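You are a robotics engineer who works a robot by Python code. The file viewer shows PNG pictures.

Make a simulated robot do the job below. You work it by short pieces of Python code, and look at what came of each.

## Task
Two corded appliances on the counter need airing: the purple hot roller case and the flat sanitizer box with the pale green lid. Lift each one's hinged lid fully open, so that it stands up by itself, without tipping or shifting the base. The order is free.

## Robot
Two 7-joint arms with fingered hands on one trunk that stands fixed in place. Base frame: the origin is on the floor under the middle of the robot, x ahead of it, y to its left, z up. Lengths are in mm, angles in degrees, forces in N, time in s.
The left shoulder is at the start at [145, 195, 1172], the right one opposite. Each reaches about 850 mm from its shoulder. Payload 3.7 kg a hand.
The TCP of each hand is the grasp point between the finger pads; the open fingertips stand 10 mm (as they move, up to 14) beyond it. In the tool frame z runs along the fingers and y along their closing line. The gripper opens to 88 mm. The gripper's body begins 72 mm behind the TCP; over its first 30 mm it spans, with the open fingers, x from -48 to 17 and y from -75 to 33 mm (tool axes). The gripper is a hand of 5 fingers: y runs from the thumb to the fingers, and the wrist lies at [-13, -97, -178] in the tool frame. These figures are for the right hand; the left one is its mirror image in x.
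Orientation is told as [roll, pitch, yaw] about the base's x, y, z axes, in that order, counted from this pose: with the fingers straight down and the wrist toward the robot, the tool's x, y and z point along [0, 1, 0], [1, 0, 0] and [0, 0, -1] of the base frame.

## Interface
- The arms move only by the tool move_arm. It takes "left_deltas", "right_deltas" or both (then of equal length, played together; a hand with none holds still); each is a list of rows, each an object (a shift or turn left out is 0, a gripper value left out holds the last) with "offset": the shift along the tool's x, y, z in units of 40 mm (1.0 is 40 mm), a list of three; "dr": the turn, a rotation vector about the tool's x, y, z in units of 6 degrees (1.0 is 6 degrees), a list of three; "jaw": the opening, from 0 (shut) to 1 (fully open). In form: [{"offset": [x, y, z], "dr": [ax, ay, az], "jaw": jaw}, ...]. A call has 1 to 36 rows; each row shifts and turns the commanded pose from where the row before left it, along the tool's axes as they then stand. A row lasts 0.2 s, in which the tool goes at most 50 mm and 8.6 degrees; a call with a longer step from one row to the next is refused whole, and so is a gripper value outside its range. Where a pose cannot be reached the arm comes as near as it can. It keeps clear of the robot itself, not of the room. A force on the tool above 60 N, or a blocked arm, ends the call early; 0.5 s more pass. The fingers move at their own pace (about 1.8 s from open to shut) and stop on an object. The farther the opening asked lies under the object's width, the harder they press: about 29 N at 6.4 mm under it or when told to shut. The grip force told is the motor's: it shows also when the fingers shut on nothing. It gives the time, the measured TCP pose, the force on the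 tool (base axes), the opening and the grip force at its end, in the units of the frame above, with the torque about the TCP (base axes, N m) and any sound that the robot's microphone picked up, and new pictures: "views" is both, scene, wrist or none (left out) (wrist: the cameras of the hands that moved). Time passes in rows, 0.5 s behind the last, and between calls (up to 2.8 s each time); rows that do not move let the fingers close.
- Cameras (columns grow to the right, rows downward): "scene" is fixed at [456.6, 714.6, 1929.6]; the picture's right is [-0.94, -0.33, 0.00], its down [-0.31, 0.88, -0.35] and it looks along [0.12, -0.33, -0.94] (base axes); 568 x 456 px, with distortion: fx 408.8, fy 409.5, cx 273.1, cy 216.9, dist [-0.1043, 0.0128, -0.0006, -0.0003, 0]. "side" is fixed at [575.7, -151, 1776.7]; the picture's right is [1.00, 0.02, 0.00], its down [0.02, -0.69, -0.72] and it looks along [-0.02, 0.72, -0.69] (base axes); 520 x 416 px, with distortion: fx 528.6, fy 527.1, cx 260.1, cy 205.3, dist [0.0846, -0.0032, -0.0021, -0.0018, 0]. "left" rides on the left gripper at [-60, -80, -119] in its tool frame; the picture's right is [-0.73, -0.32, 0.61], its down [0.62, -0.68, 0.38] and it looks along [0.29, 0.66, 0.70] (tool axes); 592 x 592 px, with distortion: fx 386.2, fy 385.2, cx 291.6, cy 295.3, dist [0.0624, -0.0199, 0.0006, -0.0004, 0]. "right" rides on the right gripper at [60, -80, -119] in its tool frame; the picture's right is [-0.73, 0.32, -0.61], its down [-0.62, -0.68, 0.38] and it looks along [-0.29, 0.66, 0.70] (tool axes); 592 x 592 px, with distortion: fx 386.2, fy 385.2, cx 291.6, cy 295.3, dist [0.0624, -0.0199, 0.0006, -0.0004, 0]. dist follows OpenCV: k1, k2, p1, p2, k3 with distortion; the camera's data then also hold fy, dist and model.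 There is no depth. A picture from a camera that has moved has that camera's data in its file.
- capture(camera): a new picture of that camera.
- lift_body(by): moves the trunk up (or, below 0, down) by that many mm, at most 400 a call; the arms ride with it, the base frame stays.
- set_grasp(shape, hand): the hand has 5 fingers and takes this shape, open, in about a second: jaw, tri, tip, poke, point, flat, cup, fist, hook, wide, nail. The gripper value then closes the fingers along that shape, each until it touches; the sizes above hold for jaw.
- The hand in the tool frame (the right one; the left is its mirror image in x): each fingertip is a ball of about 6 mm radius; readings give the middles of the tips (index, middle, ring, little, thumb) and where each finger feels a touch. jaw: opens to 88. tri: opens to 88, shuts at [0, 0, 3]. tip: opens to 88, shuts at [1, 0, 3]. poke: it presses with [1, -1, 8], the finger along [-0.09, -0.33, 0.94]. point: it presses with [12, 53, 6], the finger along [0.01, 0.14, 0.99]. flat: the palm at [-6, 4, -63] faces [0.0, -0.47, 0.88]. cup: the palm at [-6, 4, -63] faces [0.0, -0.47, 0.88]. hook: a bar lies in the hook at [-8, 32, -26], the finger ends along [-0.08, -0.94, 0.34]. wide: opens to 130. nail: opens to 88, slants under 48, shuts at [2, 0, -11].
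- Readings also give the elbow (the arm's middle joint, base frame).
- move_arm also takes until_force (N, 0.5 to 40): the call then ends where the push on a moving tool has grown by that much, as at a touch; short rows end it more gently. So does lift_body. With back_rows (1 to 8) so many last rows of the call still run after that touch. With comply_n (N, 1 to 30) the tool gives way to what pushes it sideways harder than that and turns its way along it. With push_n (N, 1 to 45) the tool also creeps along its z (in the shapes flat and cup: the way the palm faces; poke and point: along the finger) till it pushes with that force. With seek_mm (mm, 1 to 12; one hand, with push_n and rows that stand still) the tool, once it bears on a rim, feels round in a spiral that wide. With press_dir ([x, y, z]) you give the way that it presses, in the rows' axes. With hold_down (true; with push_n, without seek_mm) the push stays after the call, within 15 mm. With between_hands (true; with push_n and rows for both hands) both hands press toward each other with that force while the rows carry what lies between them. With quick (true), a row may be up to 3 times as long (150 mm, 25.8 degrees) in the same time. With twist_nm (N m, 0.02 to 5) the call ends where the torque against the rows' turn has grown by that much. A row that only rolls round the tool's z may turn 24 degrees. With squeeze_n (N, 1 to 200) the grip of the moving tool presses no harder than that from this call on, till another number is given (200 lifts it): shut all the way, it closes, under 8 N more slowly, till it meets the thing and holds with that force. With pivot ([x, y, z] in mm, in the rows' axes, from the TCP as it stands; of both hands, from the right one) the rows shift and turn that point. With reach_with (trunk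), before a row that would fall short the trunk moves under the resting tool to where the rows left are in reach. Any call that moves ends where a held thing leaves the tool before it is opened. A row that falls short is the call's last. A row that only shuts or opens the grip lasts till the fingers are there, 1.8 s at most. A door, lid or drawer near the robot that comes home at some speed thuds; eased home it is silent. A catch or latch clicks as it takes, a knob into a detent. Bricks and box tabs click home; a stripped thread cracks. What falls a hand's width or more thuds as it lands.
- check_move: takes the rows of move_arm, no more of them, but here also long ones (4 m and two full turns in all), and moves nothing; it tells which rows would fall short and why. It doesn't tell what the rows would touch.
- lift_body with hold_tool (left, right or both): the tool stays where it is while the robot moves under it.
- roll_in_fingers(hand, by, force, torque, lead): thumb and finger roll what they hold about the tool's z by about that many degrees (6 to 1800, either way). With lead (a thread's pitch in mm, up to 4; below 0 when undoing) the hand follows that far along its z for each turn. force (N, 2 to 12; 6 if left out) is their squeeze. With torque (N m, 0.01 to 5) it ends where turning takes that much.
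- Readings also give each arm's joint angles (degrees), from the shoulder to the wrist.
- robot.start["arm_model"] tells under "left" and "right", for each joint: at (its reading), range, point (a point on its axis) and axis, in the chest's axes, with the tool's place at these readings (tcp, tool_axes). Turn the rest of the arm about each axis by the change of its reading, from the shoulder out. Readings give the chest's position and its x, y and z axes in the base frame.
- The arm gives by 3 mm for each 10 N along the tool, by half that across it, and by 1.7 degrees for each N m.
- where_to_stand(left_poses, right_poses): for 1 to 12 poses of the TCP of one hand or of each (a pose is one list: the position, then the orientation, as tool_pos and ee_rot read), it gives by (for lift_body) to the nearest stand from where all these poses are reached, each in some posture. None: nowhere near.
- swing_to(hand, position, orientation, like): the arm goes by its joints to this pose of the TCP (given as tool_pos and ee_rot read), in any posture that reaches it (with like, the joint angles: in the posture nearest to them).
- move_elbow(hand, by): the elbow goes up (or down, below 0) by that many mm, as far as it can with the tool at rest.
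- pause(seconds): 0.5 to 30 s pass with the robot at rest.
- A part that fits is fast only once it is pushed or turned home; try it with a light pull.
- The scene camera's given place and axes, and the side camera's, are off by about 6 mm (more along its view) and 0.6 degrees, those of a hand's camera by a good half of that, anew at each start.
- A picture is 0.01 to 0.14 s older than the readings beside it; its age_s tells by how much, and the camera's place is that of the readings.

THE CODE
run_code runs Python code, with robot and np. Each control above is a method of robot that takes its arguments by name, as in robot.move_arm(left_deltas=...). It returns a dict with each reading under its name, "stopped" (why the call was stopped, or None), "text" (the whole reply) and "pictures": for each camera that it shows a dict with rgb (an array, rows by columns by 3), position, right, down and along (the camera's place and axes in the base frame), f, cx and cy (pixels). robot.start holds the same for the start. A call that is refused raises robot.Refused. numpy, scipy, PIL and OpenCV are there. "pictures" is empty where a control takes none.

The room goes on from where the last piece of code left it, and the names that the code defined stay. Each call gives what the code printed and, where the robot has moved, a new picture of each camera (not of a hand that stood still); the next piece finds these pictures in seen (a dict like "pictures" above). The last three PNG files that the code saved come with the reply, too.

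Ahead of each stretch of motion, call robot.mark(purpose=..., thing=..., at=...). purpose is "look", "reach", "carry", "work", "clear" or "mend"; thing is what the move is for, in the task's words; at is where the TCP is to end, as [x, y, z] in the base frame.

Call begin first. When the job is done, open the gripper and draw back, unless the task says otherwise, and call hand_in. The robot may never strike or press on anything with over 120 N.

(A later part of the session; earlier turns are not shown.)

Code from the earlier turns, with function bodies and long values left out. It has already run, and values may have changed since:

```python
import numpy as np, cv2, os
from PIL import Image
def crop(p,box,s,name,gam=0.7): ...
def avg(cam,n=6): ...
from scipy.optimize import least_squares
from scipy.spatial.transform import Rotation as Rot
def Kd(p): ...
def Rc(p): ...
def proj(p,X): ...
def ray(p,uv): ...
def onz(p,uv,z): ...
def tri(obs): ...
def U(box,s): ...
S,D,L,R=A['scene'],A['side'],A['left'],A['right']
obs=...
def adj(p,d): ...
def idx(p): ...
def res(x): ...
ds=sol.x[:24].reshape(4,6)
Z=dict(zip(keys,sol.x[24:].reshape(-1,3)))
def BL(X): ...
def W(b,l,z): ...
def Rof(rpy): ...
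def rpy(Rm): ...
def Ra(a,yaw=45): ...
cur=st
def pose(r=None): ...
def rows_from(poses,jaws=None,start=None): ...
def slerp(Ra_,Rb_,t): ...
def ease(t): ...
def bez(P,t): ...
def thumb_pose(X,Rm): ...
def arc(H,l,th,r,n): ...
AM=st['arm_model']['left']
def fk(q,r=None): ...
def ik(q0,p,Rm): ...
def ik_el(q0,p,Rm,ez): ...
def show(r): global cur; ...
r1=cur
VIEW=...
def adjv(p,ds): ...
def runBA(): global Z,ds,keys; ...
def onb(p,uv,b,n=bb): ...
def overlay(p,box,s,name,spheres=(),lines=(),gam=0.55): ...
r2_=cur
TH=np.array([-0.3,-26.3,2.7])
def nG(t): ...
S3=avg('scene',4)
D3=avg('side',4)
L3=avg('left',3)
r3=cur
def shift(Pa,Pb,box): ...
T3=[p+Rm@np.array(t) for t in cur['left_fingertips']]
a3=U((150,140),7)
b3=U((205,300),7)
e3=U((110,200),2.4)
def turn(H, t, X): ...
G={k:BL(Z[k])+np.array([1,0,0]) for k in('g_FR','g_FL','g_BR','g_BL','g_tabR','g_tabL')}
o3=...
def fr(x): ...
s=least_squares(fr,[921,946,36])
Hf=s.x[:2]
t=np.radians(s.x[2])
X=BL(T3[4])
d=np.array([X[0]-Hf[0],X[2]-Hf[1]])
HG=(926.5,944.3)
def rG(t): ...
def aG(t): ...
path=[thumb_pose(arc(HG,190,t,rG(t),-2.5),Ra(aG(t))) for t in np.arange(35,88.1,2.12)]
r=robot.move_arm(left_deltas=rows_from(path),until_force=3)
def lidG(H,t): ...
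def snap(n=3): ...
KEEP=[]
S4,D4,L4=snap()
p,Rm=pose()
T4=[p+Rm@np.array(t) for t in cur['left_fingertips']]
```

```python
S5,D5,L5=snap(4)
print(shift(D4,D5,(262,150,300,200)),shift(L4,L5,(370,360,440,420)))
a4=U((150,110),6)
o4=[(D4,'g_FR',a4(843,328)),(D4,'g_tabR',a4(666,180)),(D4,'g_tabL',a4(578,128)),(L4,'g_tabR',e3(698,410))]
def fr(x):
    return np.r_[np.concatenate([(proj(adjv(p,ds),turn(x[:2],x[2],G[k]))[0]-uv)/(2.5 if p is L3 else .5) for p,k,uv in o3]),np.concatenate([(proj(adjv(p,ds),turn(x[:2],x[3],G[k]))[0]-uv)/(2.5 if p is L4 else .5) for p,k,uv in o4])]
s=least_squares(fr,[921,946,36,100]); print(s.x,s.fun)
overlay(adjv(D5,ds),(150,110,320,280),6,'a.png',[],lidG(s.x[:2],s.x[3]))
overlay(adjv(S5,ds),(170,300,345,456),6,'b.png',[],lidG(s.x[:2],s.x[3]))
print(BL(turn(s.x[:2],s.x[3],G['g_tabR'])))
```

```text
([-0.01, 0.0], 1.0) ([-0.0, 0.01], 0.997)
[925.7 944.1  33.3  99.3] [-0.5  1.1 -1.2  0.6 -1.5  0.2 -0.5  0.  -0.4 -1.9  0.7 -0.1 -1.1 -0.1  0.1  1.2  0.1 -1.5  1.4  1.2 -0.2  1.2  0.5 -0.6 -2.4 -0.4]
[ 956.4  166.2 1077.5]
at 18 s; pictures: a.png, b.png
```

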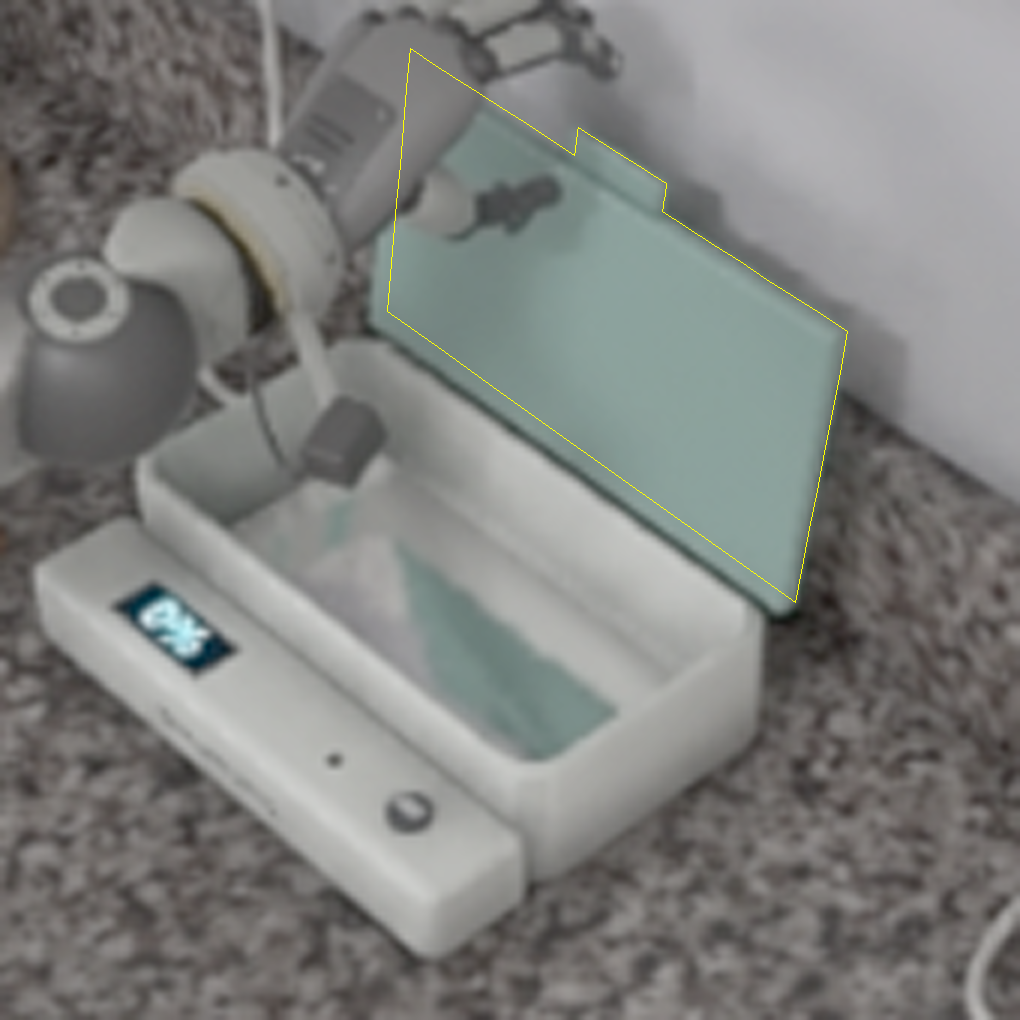

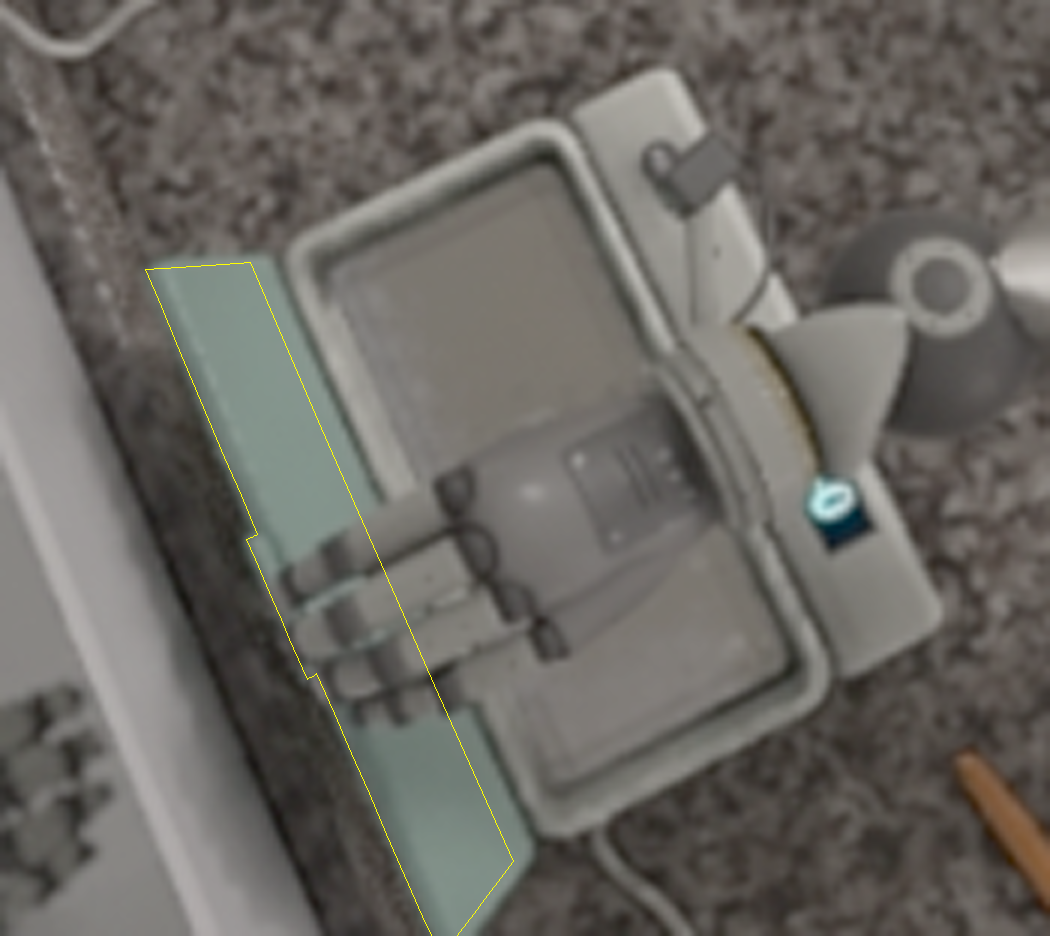

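```python
q0=np.array(cur['left_joint angles']); p0,Rs=pose()
HP=(890,968)
for yaw,ez in((45,1080),(33,1060),(33,1110)):
    ps,Rsw=thumb_pose(W(738,-271,962),Ra(32,yaw))
    q=q0
    for i in range(1,9): q=ik_el(q,p0+(ps-p0)*i/8,slerp(Rs,Rsw,i/8),1099+(ez-1099)*i/8)
    q1=q; print('yaw',yaw,'ez',ez,q1.round())
    for t in np.linspace(0,1,9):
        a,B,o=fk(q0+(q1-q0)*t); print('   thumb',BL(a+B@TH).round(),'fing',BL(a+B@[9,26,3]).round(),'cam',BL(a+B@[-60,-80,-119]).round(),'elbow',BL(o[3]).round(),'wrist',BL(o[5]).round())
    seq=[thumb_pose(W(771,-271,958),Ra(32,yaw))]+[thumb_pose(arc(HP,-271,t,119,-7),Ra(32+t/7,yaw)) for t in (15,30,45,60,75,90,105)]
    for p,Rm in seq:
        q=ik(q,p,Rm); a,B,o=fk(q); print(q.round(),'elbow',BL(o[3]).round(),'wrist',BL(o[5]).round(),'err',round(np.linalg.norm(a-p),1))
```

```text
yaw 45 ez 1080 [  88.   49.  -91.  101.  -20. -100.  103.]
   thumb [ 921.  191. 1075.] fing [ 946.  200. 1121.] cam [ 788.  130. 1086.] elbow [ 435.  298. 1097.] wrist [ 728.  202. 1099.]
   thumb [ 913.  162. 1009.] fing [ 940.  177. 1052.] cam [ 786.   94. 1034.] elbow [ 439.  284. 1065.] wrist [ 722.  162. 1045.]
   thumb [900. 107. 951.] fing [930. 127. 991.] cam [779.  37. 990.] elbow [ 449.  261. 1036.] wrist [ 713.  103. 1001.]
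   thumb [882.  34. 910.] fing [914.  55. 947.] cam [764. -36. 960.] elbow [ 465.  229. 1014.] wrist [698.  31. 972.]
   thumb [857. -49. 889.] fing [891. -28. 924.] cam [ 740. -115.  945.] elbow [ 485.  192. 1002.] wrist [676. -47. 959.]
   thumb [ 827. -130.  887.] fing [ 862. -110.  922.] cam [ 708. -192.  945.] elbow [ 507.  151. 1002.] wrist [ 646. -121.  960.]
   thumb [ 793. -198.  902.] fing [ 828. -181.  938.] cam [ 670. -257.  954.] elbow [ 529.  110. 1015.] wrist [ 612. -184.  970.]
   thumb [ 761. -246.  928.] fing [ 794. -233.  967.] cam [ 634. -304.  967.] elbow [ 549.   71. 1041.] wrist [ 576. -231.  985.]
   thumb [ 738. -271.  962.] fing [ 766. -262. 1006.] cam [ 606. -331.  981.] elbow [ 565.   39. 1080.] wrist [ 547. -258.  998.]
[ 88.  49. -90.  94. -20. -94. 105.] elbow [ 565.   37. 1081.] wrist [ 580. -258.  994.] err 0.0
[ 91.  50. -88.  97. -15. -93. 100.] elbow [ 569.   44. 1098.] wrist [ 584. -258. 1035.] err 0.0
[ 94.  51. -86.  97. -11. -91.  97.] elbow [ 572.   47. 1112.] wrist [ 596. -258. 1071.] err 0.0
[ 97.  52. -84.  95.  -6. -88.  93.] elbow [ 574.   47. 1125.] wrist [ 616. -258. 1104.] err 0.0
[100.  51. -83.  90.  -2. -83.  90.] elbow [ 575.   43. 1135.] wrist [ 641. -258. 1131.] err 0.0
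[102.  50. -82.  83.   1. -78.  87.] elbow [ 576.   35. 1143.] wrist [ 672. -258. 1152.] err 0.0
[103.  48. -81.  74.   4. -72.  84.] elbow [ 576.   22. 1148.] wrist [ 705. -258. 1164.] err 0.0
[104.  45. -80.  63.   7. -65.  81.] elbow [ 575.    3. 1151.] wrist [ 739. -258. 1169.] err 0.0
yaw 33 ez 1060 [ 77.  55. -79. 105. -28. -84. 100.]
   thumb [ 921.  191. 1075.] fing [ 946.  200. 1121.] cam [ 788.  130. 1086.] elbow [ 435.  298. 1097.] wrist [ 728.  202. 1099.]
   thumb [ 913.  154. 1020.] fing [ 941.  166. 1064.] cam [ 784.   90. 1041.] elbow [ 440.  285. 1070.] wrist [ 722.  161. 1054.]
   thumb [902.  99. 974.] fing [ 932.  113. 1016.] cam [ 774.   36. 1004.] elbow [ 450.  266. 1046.] wrist [ 713.  107. 1017.]
   thumb [886.  31. 941.] fing [917.  46. 981.] cam [758. -29. 978.] elbow [ 464.  240. 1027.] wrist [699.  43. 991.]
   thumb [864. -44. 922.] fing [897. -29. 961.] cam [735. -99. 964.] elbow [ 481.  211. 1015.] wrist [678. -23. 977.]
   thumb [ 835. -118.  918.] fing [ 869. -105.  957.] cam [ 704. -166.  961.] elbow [ 500.  178. 1012.] wrist [652. -88. 974.]
   thumb [ 803. -184.  926.] fing [ 836. -174.  966.] cam [ 668. -225.  965.] elbow [ 520.  145. 1018.] wrist [ 620. -145.  979.]
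   thumb [ 769. -236.  942.] fing [ 801. -229.  983.] cam [ 631. -271.  973.] elbow [ 538.  113. 1034.] wrist [ 586. -189.  988.]
   thumb [ 738. -271.  962.] fing [ 767. -268. 1006.] cam [ 597. -302.  981.] elbow [ 555.   83. 1060.] wrist [ 554. -219.  998.]
[ 78.  55. -78.  99. -27. -79. 102.] elbow [ 556.   81. 1062.] wrist [ 587. -219.  994.] err 0.0
[ 81.  56. -76. 102. -21. -78.  97.] elbow [ 560.   85. 1078.] wrist [ 591. -219. 1035.] err 0.0
[ 85.  57. -75. 102. -15. -76.  93.] elbow [ 564.   86. 1092.] wrist [ 603. -219. 1071.] err 0.0
[ 88.  57. -73.  99.  -9. -73.  88.] elbow [ 567.   84. 1104.] wrist [ 622. -220. 1104.] err 0.0
[ 91.  57. -72.  94.  -4. -69.  84.] elbow [ 570.   78. 1115.] wrist [ 648. -220. 1131.] err 0.0
[ 94.  55. -71.  87.   1. -64.  80.] elbow [ 572.   67. 1123.] wrist [ 678. -221. 1152.] err 0.0
[ 97.  53. -71.  78.   5. -59.  76.] elbow [ 574.   53. 1130.] wrist [ 712. -221. 1164.] err 0.0
[ 98.  49. -71.  68.   8. -52.  72.] elbow [ 575.   33. 1134.] wrist [ 746. -222. 1169.] err 0.0
yaw 33 ez 1110 [  95.   55. -102.  105.  -21.  -89.  110.]
   thumb [ 921.  191. 1075.] fing [ 946.  200. 1121.] cam [ 788.  130. 1086.] elbow [ 435.  298. 1097.] wrist [ 728.  202. 1099.]
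   thumb [ 913.  144. 1011.] fing [ 941.  158. 1054.] cam [ 784.   82. 1036.] elbow [ 442.  282. 1067.] wrist [ 722.  154. 1047.]
   thumb [900.  75. 959.] fing [931.  92. 999.] cam [772.  17. 998.] elbow [ 456.  258. 1042.] wrist [ 712.   90. 1007.]
   thumb [879.  -6. 925.] fing [913.  11. 962.] cam [752. -59. 973.] elbow [ 474.  228. 1025.] wrist [695.  17. 982.]
   thumb [851. -91. 909.] fing [887. -74. 945.] cam [ 723. -135.  963.] elbow [ 495.  193. 1018.] wrist [670. -57. 972.]
   thumb [ 817. -166.  909.] fing [ 854. -152.  945.] cam [ 687. -204.  963.] elbow [ 517.  157. 1023.] wrist [ 639. -122.  973.]
   thumb [ 783. -225.  920.] fing [ 819. -214.  958.] cam [ 649. -257.  969.] elbow [ 539.  122. 1041.] wrist [ 606. -173.  980.]
   thumb [ 754. -260.  938.] fing [ 788. -253.  979.] cam [ 617. -290.  975.] elbow [ 557.   92. 1070.] wrist [ 575. -206.  989.]
   thumb [ 738. -271.  962.] fing [ 767. -268. 1006.] cam [ 597. -302.  981.] elbow [ 570.   68. 1110.] wrist [ 554. -219.  998.]
[  95.   55. -102.   99.  -20.  -83.  112.] elbow [ 570.   66. 1111.] wrist [ 587. -219.  994.] err 0.0
[  99.   57. -100.  102.  -15.  -81.  107.] elbow [ 572.   75. 1127.] wrist [ 591. -219. 1035.] err 0.0
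[103.  58. -98. 102. -10. -78. 103.] elbow [ 573.   80. 1141.] wrist [ 603. -219. 1071.] err 0.0
[106.  58. -96.  99.  -4. -74.  99.] elbow [ 573.   81. 1153.] wrist [ 622. -220. 1104.] err 0.0
[108.  58. -95.  94.   1. -69.  95.] elbow [ 574.   78. 1163.] wrist [ 648. -220. 1131.] err 0.0
[110.  56. -94.  87.   5. -64.  91.] elbow [ 575.   69. 1170.] wrist [ 678. -221. 1152.] err 0.0
[111.  54. -94.  78.  10. -58.  87.] elbow [ 576.   56. 1175.] wrist [ 712. -221. 1164.] err 0.0
[111.  51. -94.  68.  14. -51.  84.] elbow [ 577.   36. 1176.] wrist [ 746. -222. 1169.] err 0.0
at 18 s; pictures: none, as the robot has not moved
```

```python
def jac(q):
    a,B,_=fk(q); J=np.zeros((6,7))
    for i in range(7):
        d=np.zeros(7); d[i]=0.01; a2,B2,_=fk(q+d)
        J[:3,i]=(a2-a)/0.01; J[3:,i]=200*Rot.from_matrix(B2@B.T).as_rotvec()/0.01
    return a,B,J
def follow(q,poses,sub=4,w=None):
    q=np.array(q,float); out=[]; lo,hi=np.array(AM['range']).T
    Wm=np.diag(w if w is not None else np.ones(7))
    for p,Rm in poses:
        a0,B0,_=fk(q)
        for s in range(1,sub+1):
            pt=a0+(p-a0)*s/sub; Rt=slerp(B0,Rm,s/sub)
            for it in range(2):
                a,B,J=jac(q); e=np.r_[pt-a,200*Rot.from_matrix(Rt@B.T).as_rotvec()]
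                q=np.clip(q+Wm@J.T@np.linalg.solve(J@Wm@J.T+1e-3*np.eye(6),e),lo,hi)
        out.append(q.copy())
    return out
hist=[pose(r2_),thumb_pose(W(793.2,190,935.7),Ra(35)),pose(r3)]+[thumb_pose(arc(HG,190,t,rG(t),-2.5),Ra(aG(t))) for t in (50,70,88)]
for q in follow(r1['left_joint angles'],hist): print(q.round(1),BL(fk(q)[2][3]).round())
def transit(yaw,endz,N=16,ctrl=None):
    ps,Rsw=thumb_pose(W(735,-271,endz),Ra(32,yaw))
    ctrl=ctrl or [p0+W(-130,-20,10),ps+W(-10,120,90)]
    return [(bez([p0]+ctrl+[ps],ease(i/N)),slerp(Rs,Rsw,ease(i/N))) for i in range(1,N+1)]
for yaw in (45,33):
    pa=transit(yaw,965); print('yaw',yaw)
    for (p,Rm),q in list(zip(pa,follow(q0,pa)))[1::2]:
        a,B,o=fk(q); print(q.round(),'thumb',BL(a+B@TH).round(),'elbow',BL(o[3]).round(),'wrist',BL(o[5]).round())
c=robot.check_move(left_deltas=rows_from(pa)); print({k:v for k,v in c.items() if k!='pictures'})
```

```text
[-34.7  44.5  48.4 109.3 -39.8 -29.8 102.2] [ 301.  328. 1022.]
[-31.2  47.6  46.4 104.1 -40.4 -28.6 103.3] [ 323.  322. 1020.]
[-40.3  54.5  58.2 106.2 -27.7 -31.   98.6] [ 345.  335. 1067.]
[-40.9  59.   61.3 102.3 -24.5 -30.3  97.8] [ 368.  331. 1082.]
[-38.2  65.3  60.7  94.  -24.6 -27.8  99.5] [ 401.  319. 1094.]
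[-31.3  71.4  54.1  83.6 -30.4 -24.8 106.6] [ 434.  300. 1102.]
yaw 45
[-31.  69.  55.  88. -27. -27. 101.] thumb [ 904.  186. 1076.] elbow [ 423.  305. 1094.] wrist [ 712.  198. 1100.]
[-36.  65.  60. 100. -22. -34.  95.] thumb [ 865.  161. 1076.] elbow [ 400.  318. 1089.] wrist [ 672.  173. 1102.]
[-38.  65.  57. 115. -21. -49.  93.] thumb [ 817.   97. 1071.] elbow [ 399.  319. 1090.] wrist [ 625.  109. 1099.]
[-36.  78.  44. 125. -21. -72.  98.] thumb [ 775.   -3. 1057.] elbow [ 455.  288. 1122.] wrist [ 584.    9. 1087.]
[-43. 107.  37. 123. -12. -96. 115.] thumb [ 748. -113. 1033.] elbow [ 543.  176. 1201.] wrist [ 557. -100. 1065.]
[ -54.  126.   44.  114.   -2. -104.  123.] thumb [ 736. -202. 1003.] elbow [ 573.   66. 1209.] wrist [ 545. -189. 1037.]
[ -61.  136.   48.  105.    2. -104.  126.] thumb [ 734. -254.  976.] elbow [ 575.    6. 1193.] wrist [ 544. -242. 1011.]
[ -63.  139.   49.  101.    3. -104.  127.] thumb [ 735. -271.  965.] elbow [ 573.  -12. 1185.] wrist [ 544. -258. 1001.]
yaw 33
[-31.  69.  56.  88. -28. -26. 102.] thumb [ 904.  186. 1076.] elbow [ 422.  305. 1093.] wrist [ 712.  200. 1100.]
[-37.  64.  60. 100. -23. -31.  96.] thumb [ 865.  161. 1076.] elbow [ 398.  319. 1089.] wrist [ 673.  179. 1102.]
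[-39.  63.  58. 114. -21. -42.  93.] thumb [ 817.   97. 1071.] elbow [ 392.  322. 1089.] wrist [ 626.  122. 1099.]
[-37.  73.  47. 124. -23. -61.  97.] thumb [ 775.   -3. 1057.] elbow [ 438.  299. 1110.] wrist [ 586.   29. 1087.]
[-40. 100.  36. 125. -19. -84. 113.] thumb [ 748. -113. 1033.] elbow [ 527.  208. 1187.] wrist [ 560.  -73. 1065.]
[-52. 121.  40. 117. -11. -94. 123.] thumb [ 736. -202. 1003.] elbow [ 568.   99. 1209.] wrist [ 550. -156. 1037.]
[-58. 130.  44. 109.  -8. -94. 127.] thumb [ 734. -255.  976.] elbow [ 576.   40. 1198.] wrist [ 550. -204. 1011.]
[-60. 133.  45. 106.  -7. -94. 128.] thumb [ 735. -271.  965.] elbow [ 576.   22. 1192.] wrist [ 551. -219. 1001.]
{'stopped': None, 'text': 'every row is in reach\nleft fingertips at the last pose, as now bent (base frame): [[735.0, 338.0, 1011.0], [728.0, 350.0, 1012.0], [718.0, 360.0, 1014.0], [705.0, 367.0, 1020.0], [709.0, 327.0, 968.0]]', 'every row is in reach': '', 'left fingertips at the last pose, as now bent (base frame)': [[735.0, 338.0, 1011.0], [728.0, 350.0, 1012.0], [718.0, 360.0, 1014.0], [705.0, 367.0, 1020.0], [709.0, 327.0, 968.0]]}
at 18 s; pictures: scene, side
```

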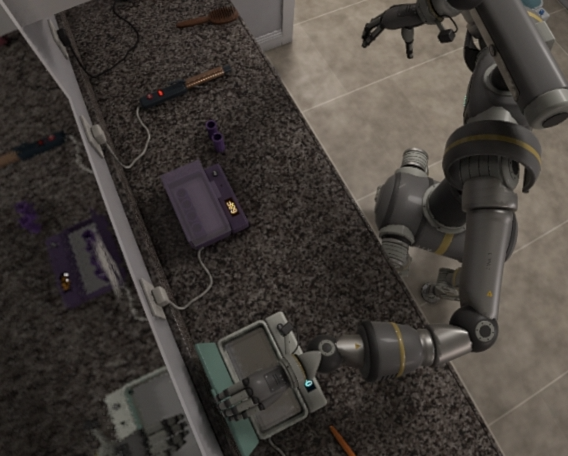

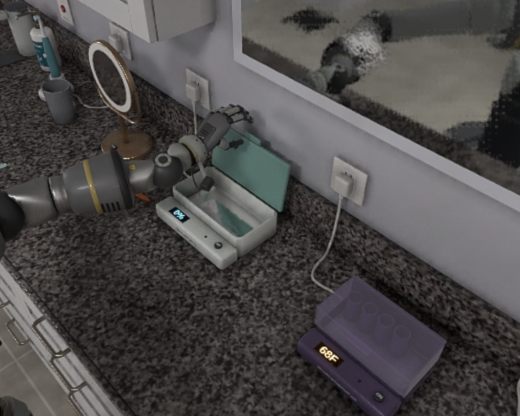

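```python
for name,yaw,cb,cz,c2 in (('A',35,-60,5,W(40,130,110)),('B',35,-40,0,W(70,120,110)),('C',35,-90,-15,W(30,130,70))):
    ps,_=thumb_pose(W(735,-271,965),Ra(32,yaw))
    pa=transit(yaw,965,N=16,ctrl=[p0+W(cb,-90,cz),ps+c2]); print(name)
    qs=follow(q0,pa)
    for (p,Rm),q in list(zip(pa,qs))[1::2]:
        a,B,o=fk(q); print(q.round(),'thumb',BL(a+B@TH).round(),'cam',BL(a+B@[-60,-80,-119]).round(),'elbow',BL(o[3]).round(),'wrist',BL(o[5]).round())
    seq=[thumb_pose(W(771,-271,958),Ra(32,yaw))]+[thumb_pose(arc(HP,-271,t,119,-7),Ra(32+t/7,yaw)) for t in (15,30,45,60,75,90,105)]
    for q in follow(qs[-1],seq)[::2]: print('   ',q.round(),BL(fk(q)[2][3]).round())
```

```text
A
[-30.  71.  53.  86. -28. -27. 103.] thumb [ 913.  178. 1075.] cam [ 780.  119. 1086.] elbow [ 432.  300. 1097.] wrist [ 721.  191. 1099.]
[-33.  70.  54.  95. -24. -33.  99.] thumb [ 891.  138. 1076.] cam [ 757.   82. 1088.] elbow [ 428.  303. 1099.] wrist [ 699.  155. 1101.]
[-34.  73.  51. 106. -22. -45.  98.] thumb [ 858.   68. 1073.] cam [ 723.   15. 1087.] elbow [ 439.  298. 1108.] wrist [ 667.   90. 1101.]
[-34.  84.  42. 115. -20. -63. 103.] thumb [ 820.  -25. 1063.] cam [ 684.  -74. 1078.] elbow [ 480.  268. 1142.] wrist [ 631.    3. 1093.]
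[-41. 105.  38. 117. -15. -81. 115.] thumb [ 785. -123. 1041.] cam [ 646. -167. 1057.] elbow [ 538.  188. 1199.] wrist [ 596.  -88. 1073.]
[-51. 121.  41. 113.  -9. -91. 123.] thumb [ 757. -203. 1009.] cam [ 618. -243. 1027.] elbow [ 568.   96. 1211.] wrist [ 570. -163. 1043.]
[-58. 131.  44. 108.  -6. -95. 126.] thumb [ 740. -254.  979.] cam [ 601. -291.  997.] elbow [ 576.   37. 1199.] wrist [ 555. -209. 1014.]
[-61. 134.  45. 106.  -5. -96. 128.] thumb [ 735. -271.  965.] cam [ 595. -307.  984.] elbow [ 576.   17. 1191.] wrist [ 550. -225. 1001.]
    [-62. 134.  45.  98.  -6. -89. 129.] [ 576.   16. 1186.]
    [-53. 130.  47. 101.   2. -82. 121.] [ 573.   42. 1222.]
    [-47. 130.  49.  94.  10. -70. 113.] [ 568.   50. 1243.]
    [-47. 133.  50.  78.  18. -56. 106.] [ 568.   33. 1247.]
B
[-29.  71.  52.  86. -29. -27. 104.] thumb [ 916.  178. 1074.] cam [ 783.  118. 1085.] elbow [ 434.  299. 1098.] wrist [ 723.  191. 1099.]
[-31.  72.  52.  93. -25. -33. 101.] thumb [ 900.  138. 1074.] cam [ 766.   81. 1086.] elbow [ 435.  299. 1102.] wrist [ 708.  155. 1100.]
[-32.  76.  48. 102. -22. -44. 100.] thumb [ 873.   66. 1071.] cam [ 738.   13. 1084.] elbow [ 450.  291. 1114.] wrist [ 682.   88. 1099.]
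[-33.  87.  40. 110. -20. -62. 107.] thumb [ 839.  -29. 1061.] cam [ 702.  -77. 1076.] elbow [ 491.  257. 1153.] wrist [ 649.   -0. 1091.]
[-41. 107.  37. 113. -14. -79. 117.] thumb [ 802. -127. 1040.] cam [ 664. -171. 1056.] elbow [ 542.  178. 1204.] wrist [ 614.  -92. 1072.]
[-51. 122.  41. 111.  -8. -89. 124.] thumb [ 768. -206. 1009.] cam [ 629. -246. 1026.] elbow [ 569.   91. 1213.] wrist [ 581. -166. 1043.]
[-58. 131.  44. 107.  -6. -94. 127.] thumb [ 744. -255.  979.] cam [ 604. -292.  997.] elbow [ 575.   35. 1200.] wrist [ 558. -211. 1014.]
[-61. 135.  45. 106.  -5. -96. 128.] thumb [ 735. -271.  965.] cam [ 595. -307.  984.] elbow [ 576.   15. 1192.] wrist [ 550. -225. 1001.]
    [-62. 135.  45.  98.  -6. -89. 130.] [ 576.   15. 1188.]
    [-52. 131.  46. 101.   2. -82. 121.] [ 572.   41. 1224.]
    [-47. 130.  48.  94.  10. -70. 113.] [ 568.   50. 1244.]
    [-47. 133.  49.  78.  19. -56. 106.] [ 567.   33. 1249.]
C
[-30.  70.  53.  87. -29. -27. 103.] thumb [ 909.  178. 1073.] cam [ 777.  119. 1084.] elbow [ 429.  301. 1095.] wrist [ 717.  191. 1097.]
[-33.  68.  53.  97. -26. -34. 100.] thumb [ 880.  138. 1067.] cam [ 747.   82. 1079.] elbow [ 420.  307. 1092.] wrist [ 688.  155. 1092.]
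[-33.  70.  48. 109. -25. -47.  99.] thumb [ 843.   68. 1056.] cam [ 708.   15. 1070.] elbow [ 428.  303. 1098.] wrist [ 652.   90. 1084.]
[-32.  83.  36. 117. -24. -65. 106.] thumb [ 805.  -25. 1040.] cam [ 669.  -74. 1055.] elbow [ 476.  271. 1136.] wrist [ 616.    3. 1070.]
[-41. 107.  32. 118. -16. -85. 120.] thumb [ 774. -123. 1019.] cam [ 636. -167. 1035.] elbow [ 543.  177. 1204.] wrist [ 586.  -88. 1051.]
[-51. 124.  38. 113.  -9. -93. 126.] thumb [ 752. -203.  995.] cam [ 613. -243. 1012.] elbow [ 570.   85. 1213.] wrist [ 565. -163. 1028.]
[-57. 132.  42. 108.  -5. -95. 129.] thumb [ 739. -254.  974.] cam [ 599. -291.  992.] elbow [ 575.   29. 1203.] wrist [ 553. -209. 1009.]
[-59. 135.  43. 106.  -4. -96. 129.] thumb [ 735. -271.  965.] cam [ 595. -307.  984.] elbow [ 575.   11. 1197.] wrist [ 550. -225. 1001.]
    [-60. 136.  43.  98.  -5. -89. 131.] [ 575.   11. 1192.]
    [-51. 132.  44. 101.   3. -82. 122.] [ 571.   37. 1230.]
    [-45. 131.  46.  94.  11. -70. 115.] [ 567.   47. 1250.]
    [-46. 134.  47.  78.  19. -56. 108.] [ 566.   30. 1253.]
at 18 s; pictures: none, as the robot has not moved
```

```python
YP=36
p0,Rs=pose()
ps,Rsw=thumb_pose(W(741,-271,962),Ra(34,YP))
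N=19
ctrl=[p0+W(-75,-80,5),ps+W(15,130,105)]
pa=[(bez([p0]+ctrl+[ps],ease(i/N)),slerp(Rs,Rsw,ease(i/N))) for i in range(1,N+1)]
rows=rows_from(pa); print([round(np.linalg.norm(r['offset'])*40) for r in rows]); print([BL(q+Q@TH).round().tolist() for q,Q in pa[10:]])
robot.mark(purpose='reach',thing='tab of the lid of the purple hot roller case',at=thumb_pose(W(770,-271,958),Ra(34,YP))[0].round().tolist())
r=robot.move_arm(left_deltas=rows); show(r)
S6,D6,L6=snap(4); r6=cur
p,Rm=pose(); T6=[p+Rm@np.array(t) for t in cur['left_fingertips']]
def lidP(H,t,bf=779,bt=766,zt=973,zl=920.5,br=888.3):
    f=lambda b,l,z=zt:turn(H,t,(b,l,z))
    return [[f(br,-371.5),f(bf,-371.5),f(bf,-295),f(bt,-295),f(bt,-247.4),f(bf,-247.4),f(bf,-171),f(br,-171),f(br,-371.5)],[f(bf,-171),f(bf,-171,zl),f(bf,-371.5,zl),f(bf,-371.5)],[f(bf,-171,zl),f(880,-171,zl)],[f(bf,-371.5,zl),f(880,-371.5,zl)]]
overlay(adjv(L6,ds),(110,160,592,592),2.4,'c.png',[(T6[4],6),(T6[0],6)],lidP(HP,0))
crop(L6,(230,270,480,520),4.4,'b.png',0.55)
```

```text
[3, 8, 13, 19, 25, 31, 36, 41, 44, 46, 46, 44, 41, 36, 31, 25, 19, 12, 4]
[[786.0, -85.0, 1046.0], [774.0, -126.0, 1035.0], [763.0, -163.0, 1022.0], [755.0, -195.0, 1008.0], [749.0, -222.0, 994.0], [745.0, -243.0, 982.0], [743.0, -259.0, 971.0], [741.0, -268.0, 964.0], [741.0, -271.0, 962.0]]
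stopped None t 22.1 tcp [ 752.4 -272.5  987.3] rpy [-0.2, -56.1, 36.0] F [-0.4  0.1 -0.5] T [0.01, 0.01, 0.01] open 39.9
 thumb [ 740.1 -271.1  964.9] [ -0.5 -25.5   2.3] middle [ 770.6 -266.3 1006.9] elbow [ 574.9   15.  1194.5] q [-59.9, 134.5, 45.3, 104.8, -2.4, -94.1, 127.5] chest [129.8, 0.1, 1173.8]
at 22 s; pictures: scene, left, side, c.png, b.png
```

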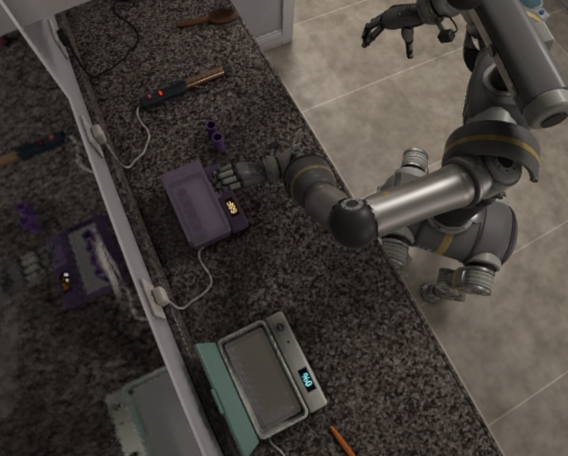

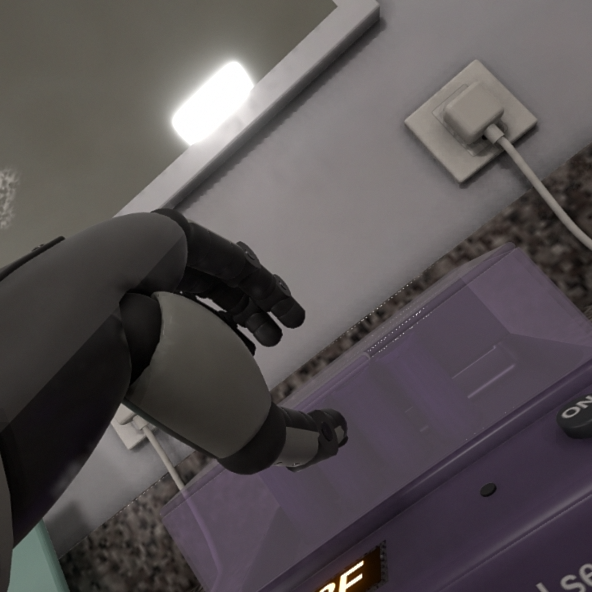

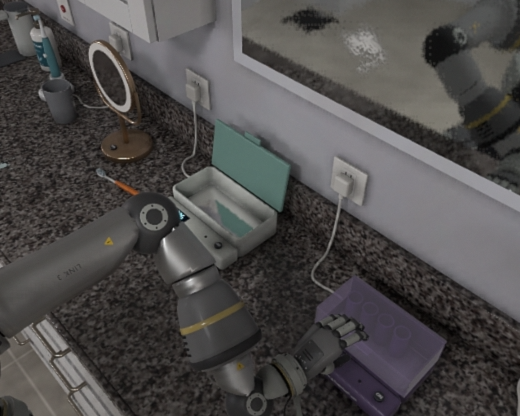

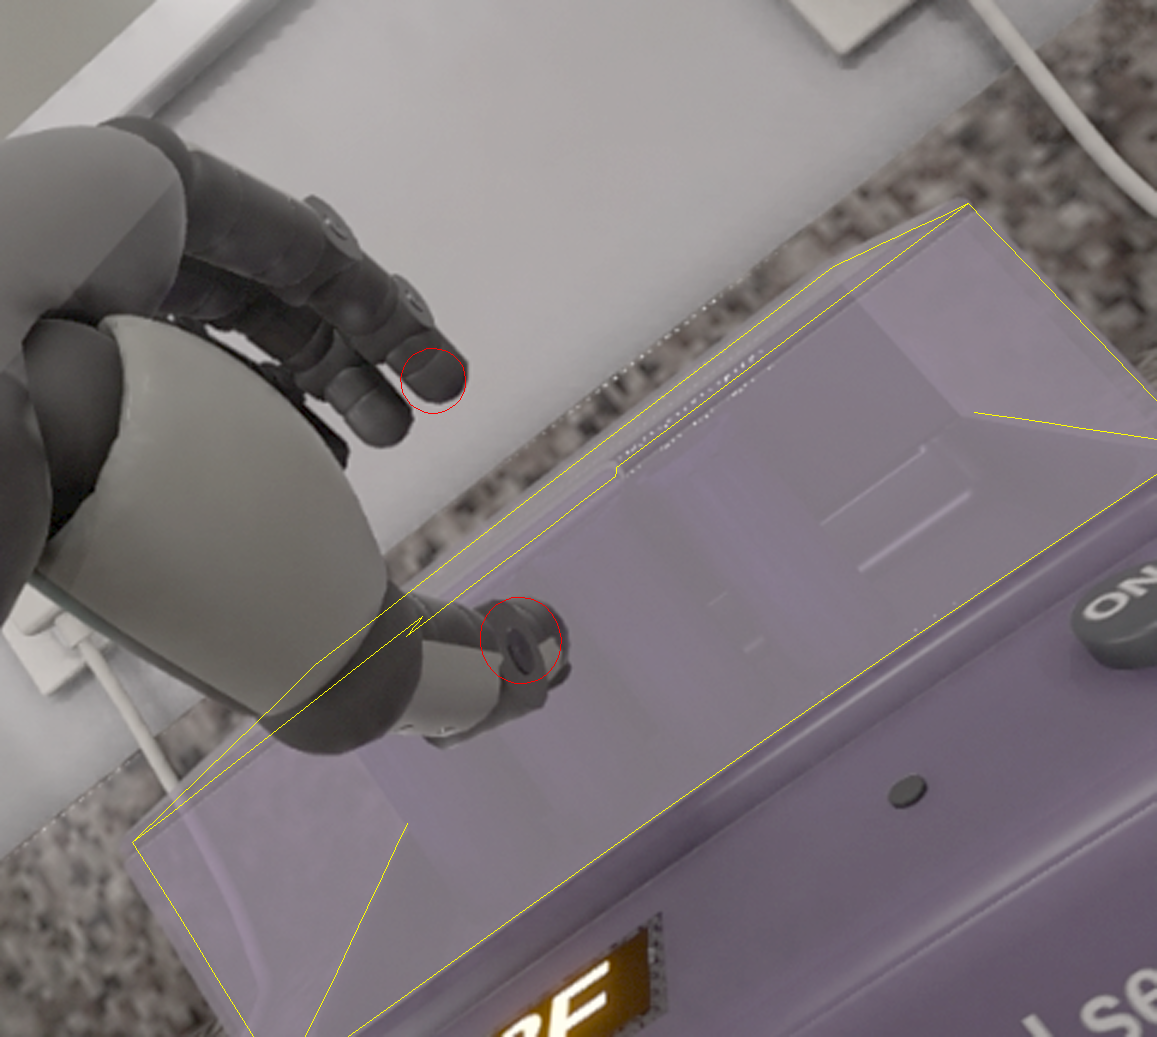

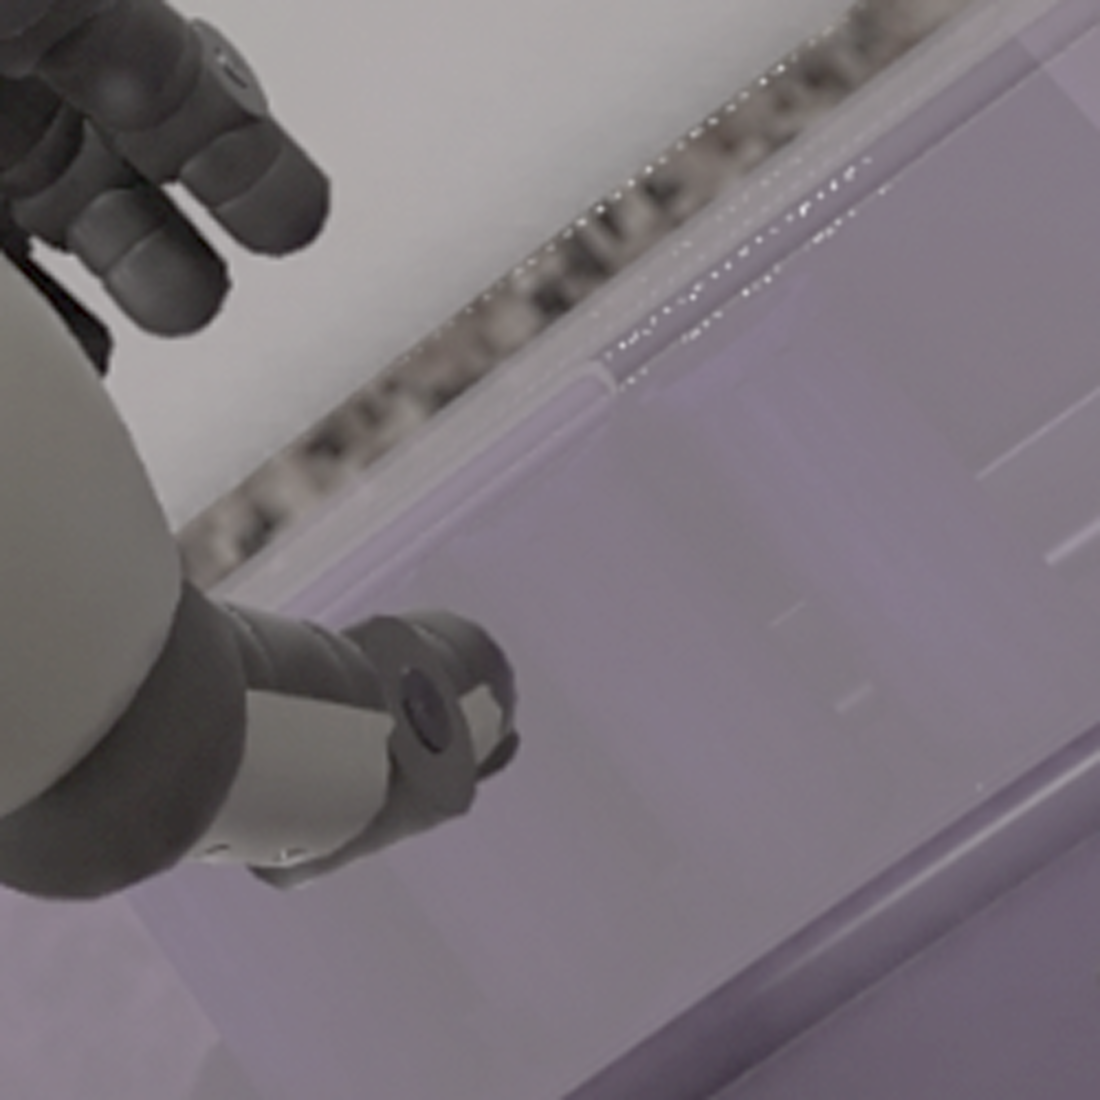

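```python
print('green lid change',shift(D5,D6,(262,150,300,200)))
def enh(p,box,s,name,lo=2,hi=98):
    x0,y0,x1,y1=box; b=p['rgb'][y0:y1,x0:x1].astype(np.float32)
    l,h=np.percentile(b,[lo,hi]); b=np.clip((b-l)/(h-l),0,1)**0.8*255
    Image.fromarray(cv2.resize(b.astype(np.uint8),None,fx=s,fy=s,interpolation=cv2.INTER_CUBIC)).save(name)
enh(L,(305,215,385,280),14,'a.png')
enh(S,(35,200,135,320),9,'b.png')
enh(L6,(400,220,592,440),5,'c.png')
f6=U((110,160),2.4); g6=U((230,270),4.4)
obs['p_FR'].append((L6,f6(964,198))); obs['p_FL'].append((L6,f6(126,838))); obs['p_led'].append((L6,f6(907,789))); obs['p_tabR'].append((L6,g6(598,362)))
runBA()
```

```text
green lid change ([0.01, -0.14], 0.991)
[[0.58, -2.56, -1.48, 0.24, 0.03, -0.22], [-0.51, 3.32, -0.43, 0.14, -0.52, 0.13], [-0.13, -1.16, -0.49, -0.07, 0.04, 0.22], [-0.83, -1.11, 0.84, -0.01, -0.15, -0.05]]
g_FR [800.   70.7 952.8] [0.3, 0.3, 0.1]
g_FL [798.  308.3 952.2] [0.2, 1.0, 0.2]
g_BR [922.8  71.9 953. ] [0.3, 1.2, 0.8]
g_BL [921.5 309.6 952.4] [0.7, 0.2, 0.5]
g_tabR [788.  166.1 952.7] [0.2, 0.1, 0.3]
g_tabL [787.5 213.3 953.3] [0.7, 0.5, 0.6, 1.1]
g_btn [771.5 104.7 924.3] [0.3, 0.2, 0.1]
g_led [769.1 145.2 920.1] [0.3, 0.3, 0.2]
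g_dispFR [758.9 214.2 919.4] [0.4, 0.4, 0.4, 0.0]
g_dispBR [779.  213.2 920.6] [0.0, 0.4, 0.2, 0.6]
p_FR [ 779.2 -371.7  973.9] [0.5, 1.9, 0.6, 0.8, 0.5]
p_FL [ 777.7 -171.3  974.1] [0.6, 0.8, 0.6]
p_BR [ 888.2 -371.1  974. ] [0.5, 0.3, 0.3, 0.1]
p_BL [ 887.4 -171.   974. ] [0.4, 0.3, 0.4]
p_tabR [ 766.  -295.6  975.4] [0.4, 0.8, 1.4, 0.9, 2.2]
p_tabL [ 766.4 -247.4  973.5] [0.6, 0.2, 0.2]
p_btn [ 751.5 -342.   920.5] [0.2, 0.3, 0.2, 0.2]
p_led [ 749.9 -301.8  915.9] [0.4, 0.4, 0.3, 0.6, 2.2]
p_lowFR [ 779.1 -371.5  919.6] [0.2, 0.3, 0.5]
p_lowFL [ 777.9 -170.7  922.2] [0.4, 0.6, 0.3]
p_lowBL [ 879.6 -171.3  922.7] [0.1, 0.1]
at 22 s; pictures: a.png, b.png, c.png
```

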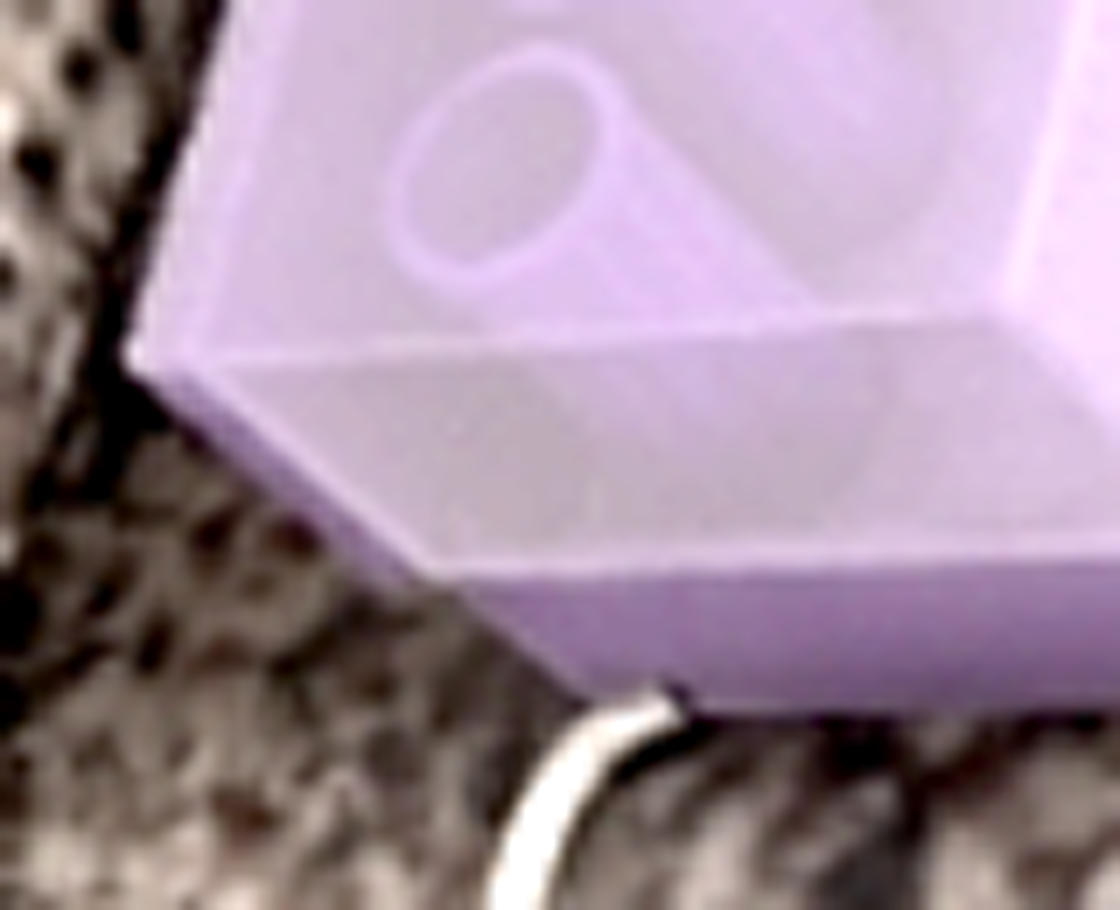

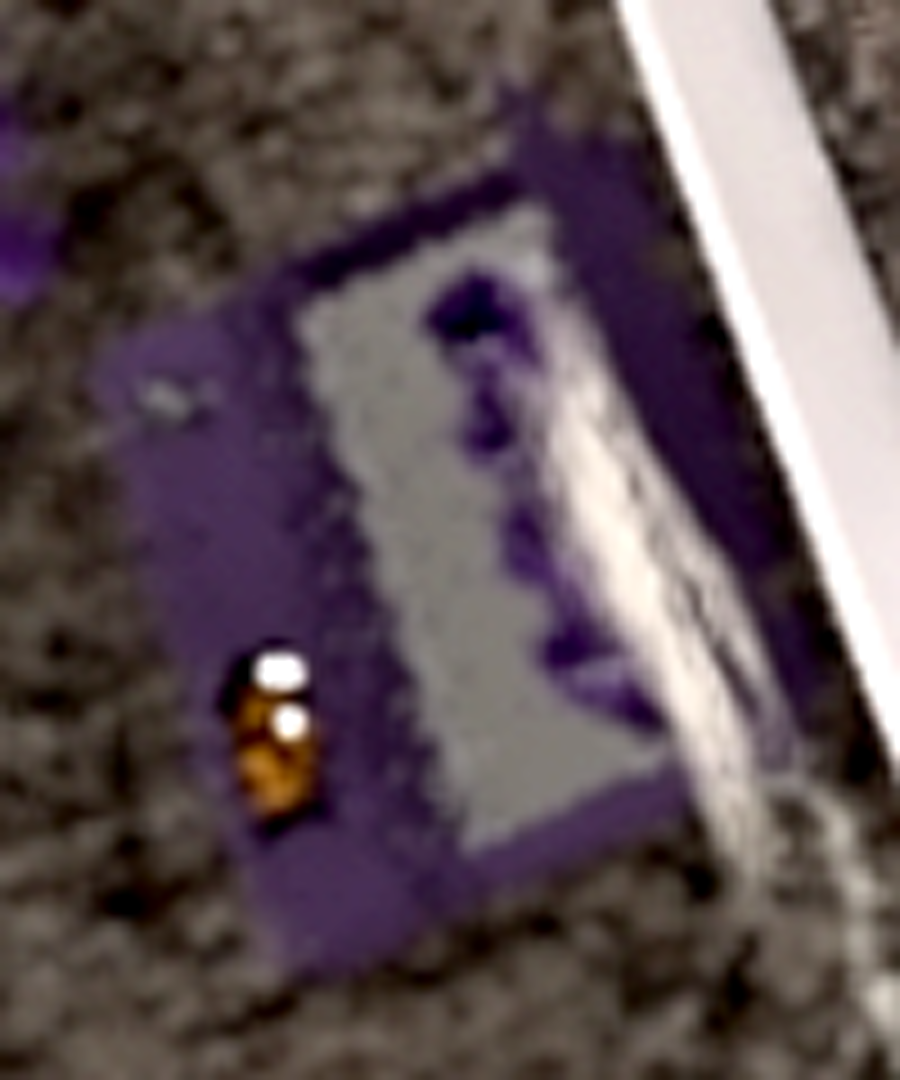

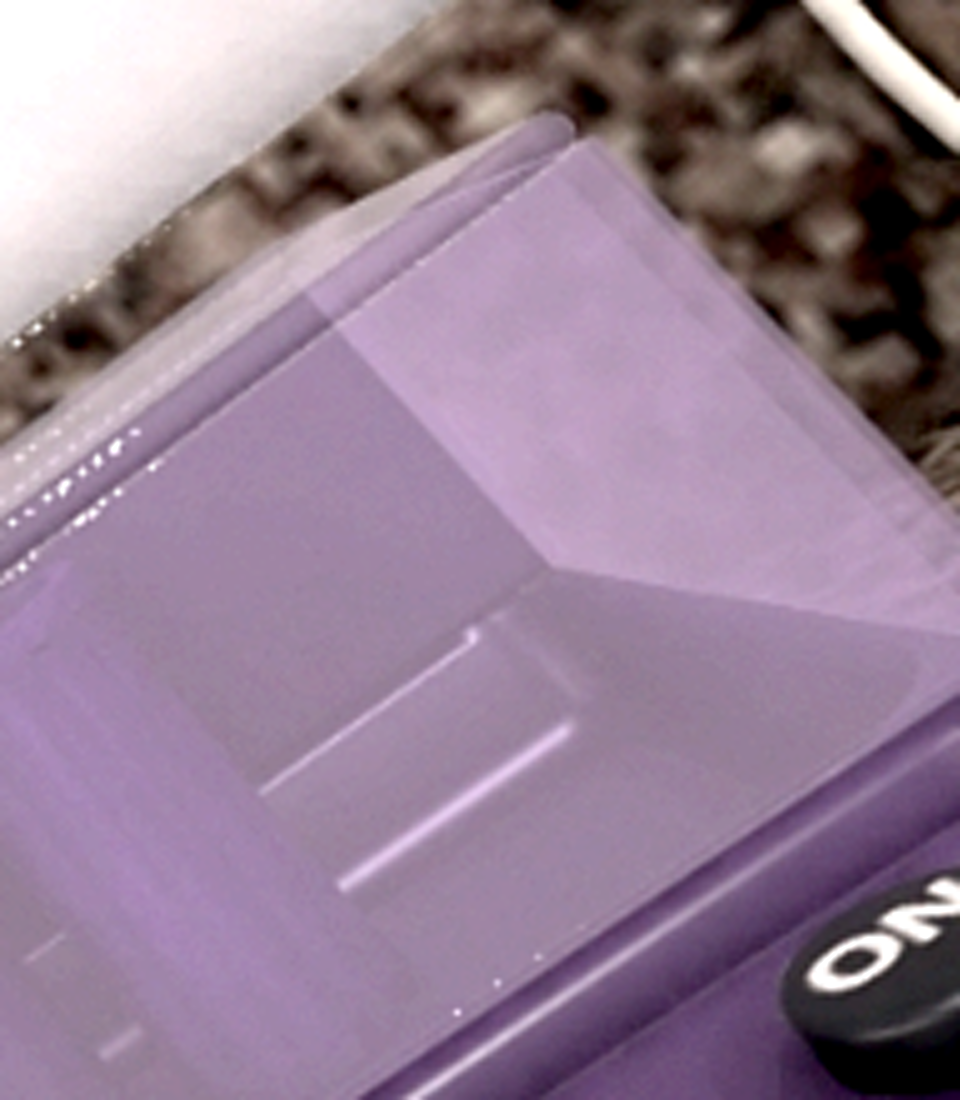

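```python
TH=np.array([-0.4,-25.9,2.5])
HP=(890.5,970.5)
def aP(t): return np.interp(t,[0,30,105],[34,35,47])
pts=[W(744,-271,963),W(748.5,-271,961),W(753,-271,959.5),W(758,-271,958.5),W(762.5,-271,958),W(766,-271,958),W(768.5,-271,958.5),W(770.3,-271,959.5)]
path=[thumb_pose(X,Ra(34,YP)) for X in pts]
r=robot.move_arm(left_deltas=rows_from(path),until_force=2); show(r)
p,Rm=pose(); bt=BL(p+Rm@TH)[0]
rP=HP[0]-min(bt,770.3)+(0.8 if ('left_touch' in r or r['stopped']) else 0); print('r',rP)
if bt>766.5:
    robot.mark(purpose='work',thing='lid of the purple hot roller case',at=thumb_pose(arc(HP,-271,100,rP,-7),Ra(aP(100),YP))[0].round().tolist())
    path=[thumb_pose(arc(HP,-271,t,rP,-7),Ra(aP(t),YP)) for t in np.arange(0,35.1,2.33)]
    r=robot.move_arm(left_deltas=rows_from(path),until_force=5); show(r)
S7,D7,L7=snap(4); r7=cur
p,Rm=pose(); T7=[p+Rm@np.array(t) for t in cur['left_fingertips']]
overlay(adjv(L7,ds),(110,160,592,592),2.4,'c.png',[(T7[4],6),(T7[0],6)],lidP(HP,35,zt=974))
overlay(adjv(D7,ds),(285,245,470,416),6,'a.png',[],lidP(HP,35,zt=974))
overlay(adjv(S7,ds),(145,145,265,265),9,'b.png',[],lidP(HP,35,zt=974))
```

```text
stopped None t 24.0 tcp [ 781.1 -272.2  982.3] rpy [-0.2, -56.1, 36.0] F [-0.7 -0.3  0. ] T [0.02, 0.01, 0.03] open 39.9
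 thumb [ 768.8 -270.8  959.9] [ -0.5 -25.5   2.3] middle [ 799.3 -266.  1001.9] elbow [ 575.3   13.3 1188.8] q [-60.7, 134.4, 45.2, 99.0, -3.0, -88.7, 128.4] chest [129.6, 0.1, 1173.8]
r 121.71321057781165
stopped None t 27.5 tcp [ 798.9 -273.2 1057.5] rpy [0.0, -53.7, 36.1] F [-1.5 -0.5  1.3] T [-0.05, 0.09, -0.01] open 39.2
 thumb [ 786.3 -271.1 1033.7] [  0.1 -26.8   3.8] middle [ 817.9 -267.1 1076.4] elbow [ 571.4   44.1 1230.4] q [-50.7, 130.5, 47.2, 101.1, 3.4, -82.1, 119.3] chest [129.4, -0.0, 1173.9]
  left_touch [None, None, None, None, [3.4, -28.0, 8.7]]
at 28 s; pictures: scene, left, side, c.png, a.png, b.png
```

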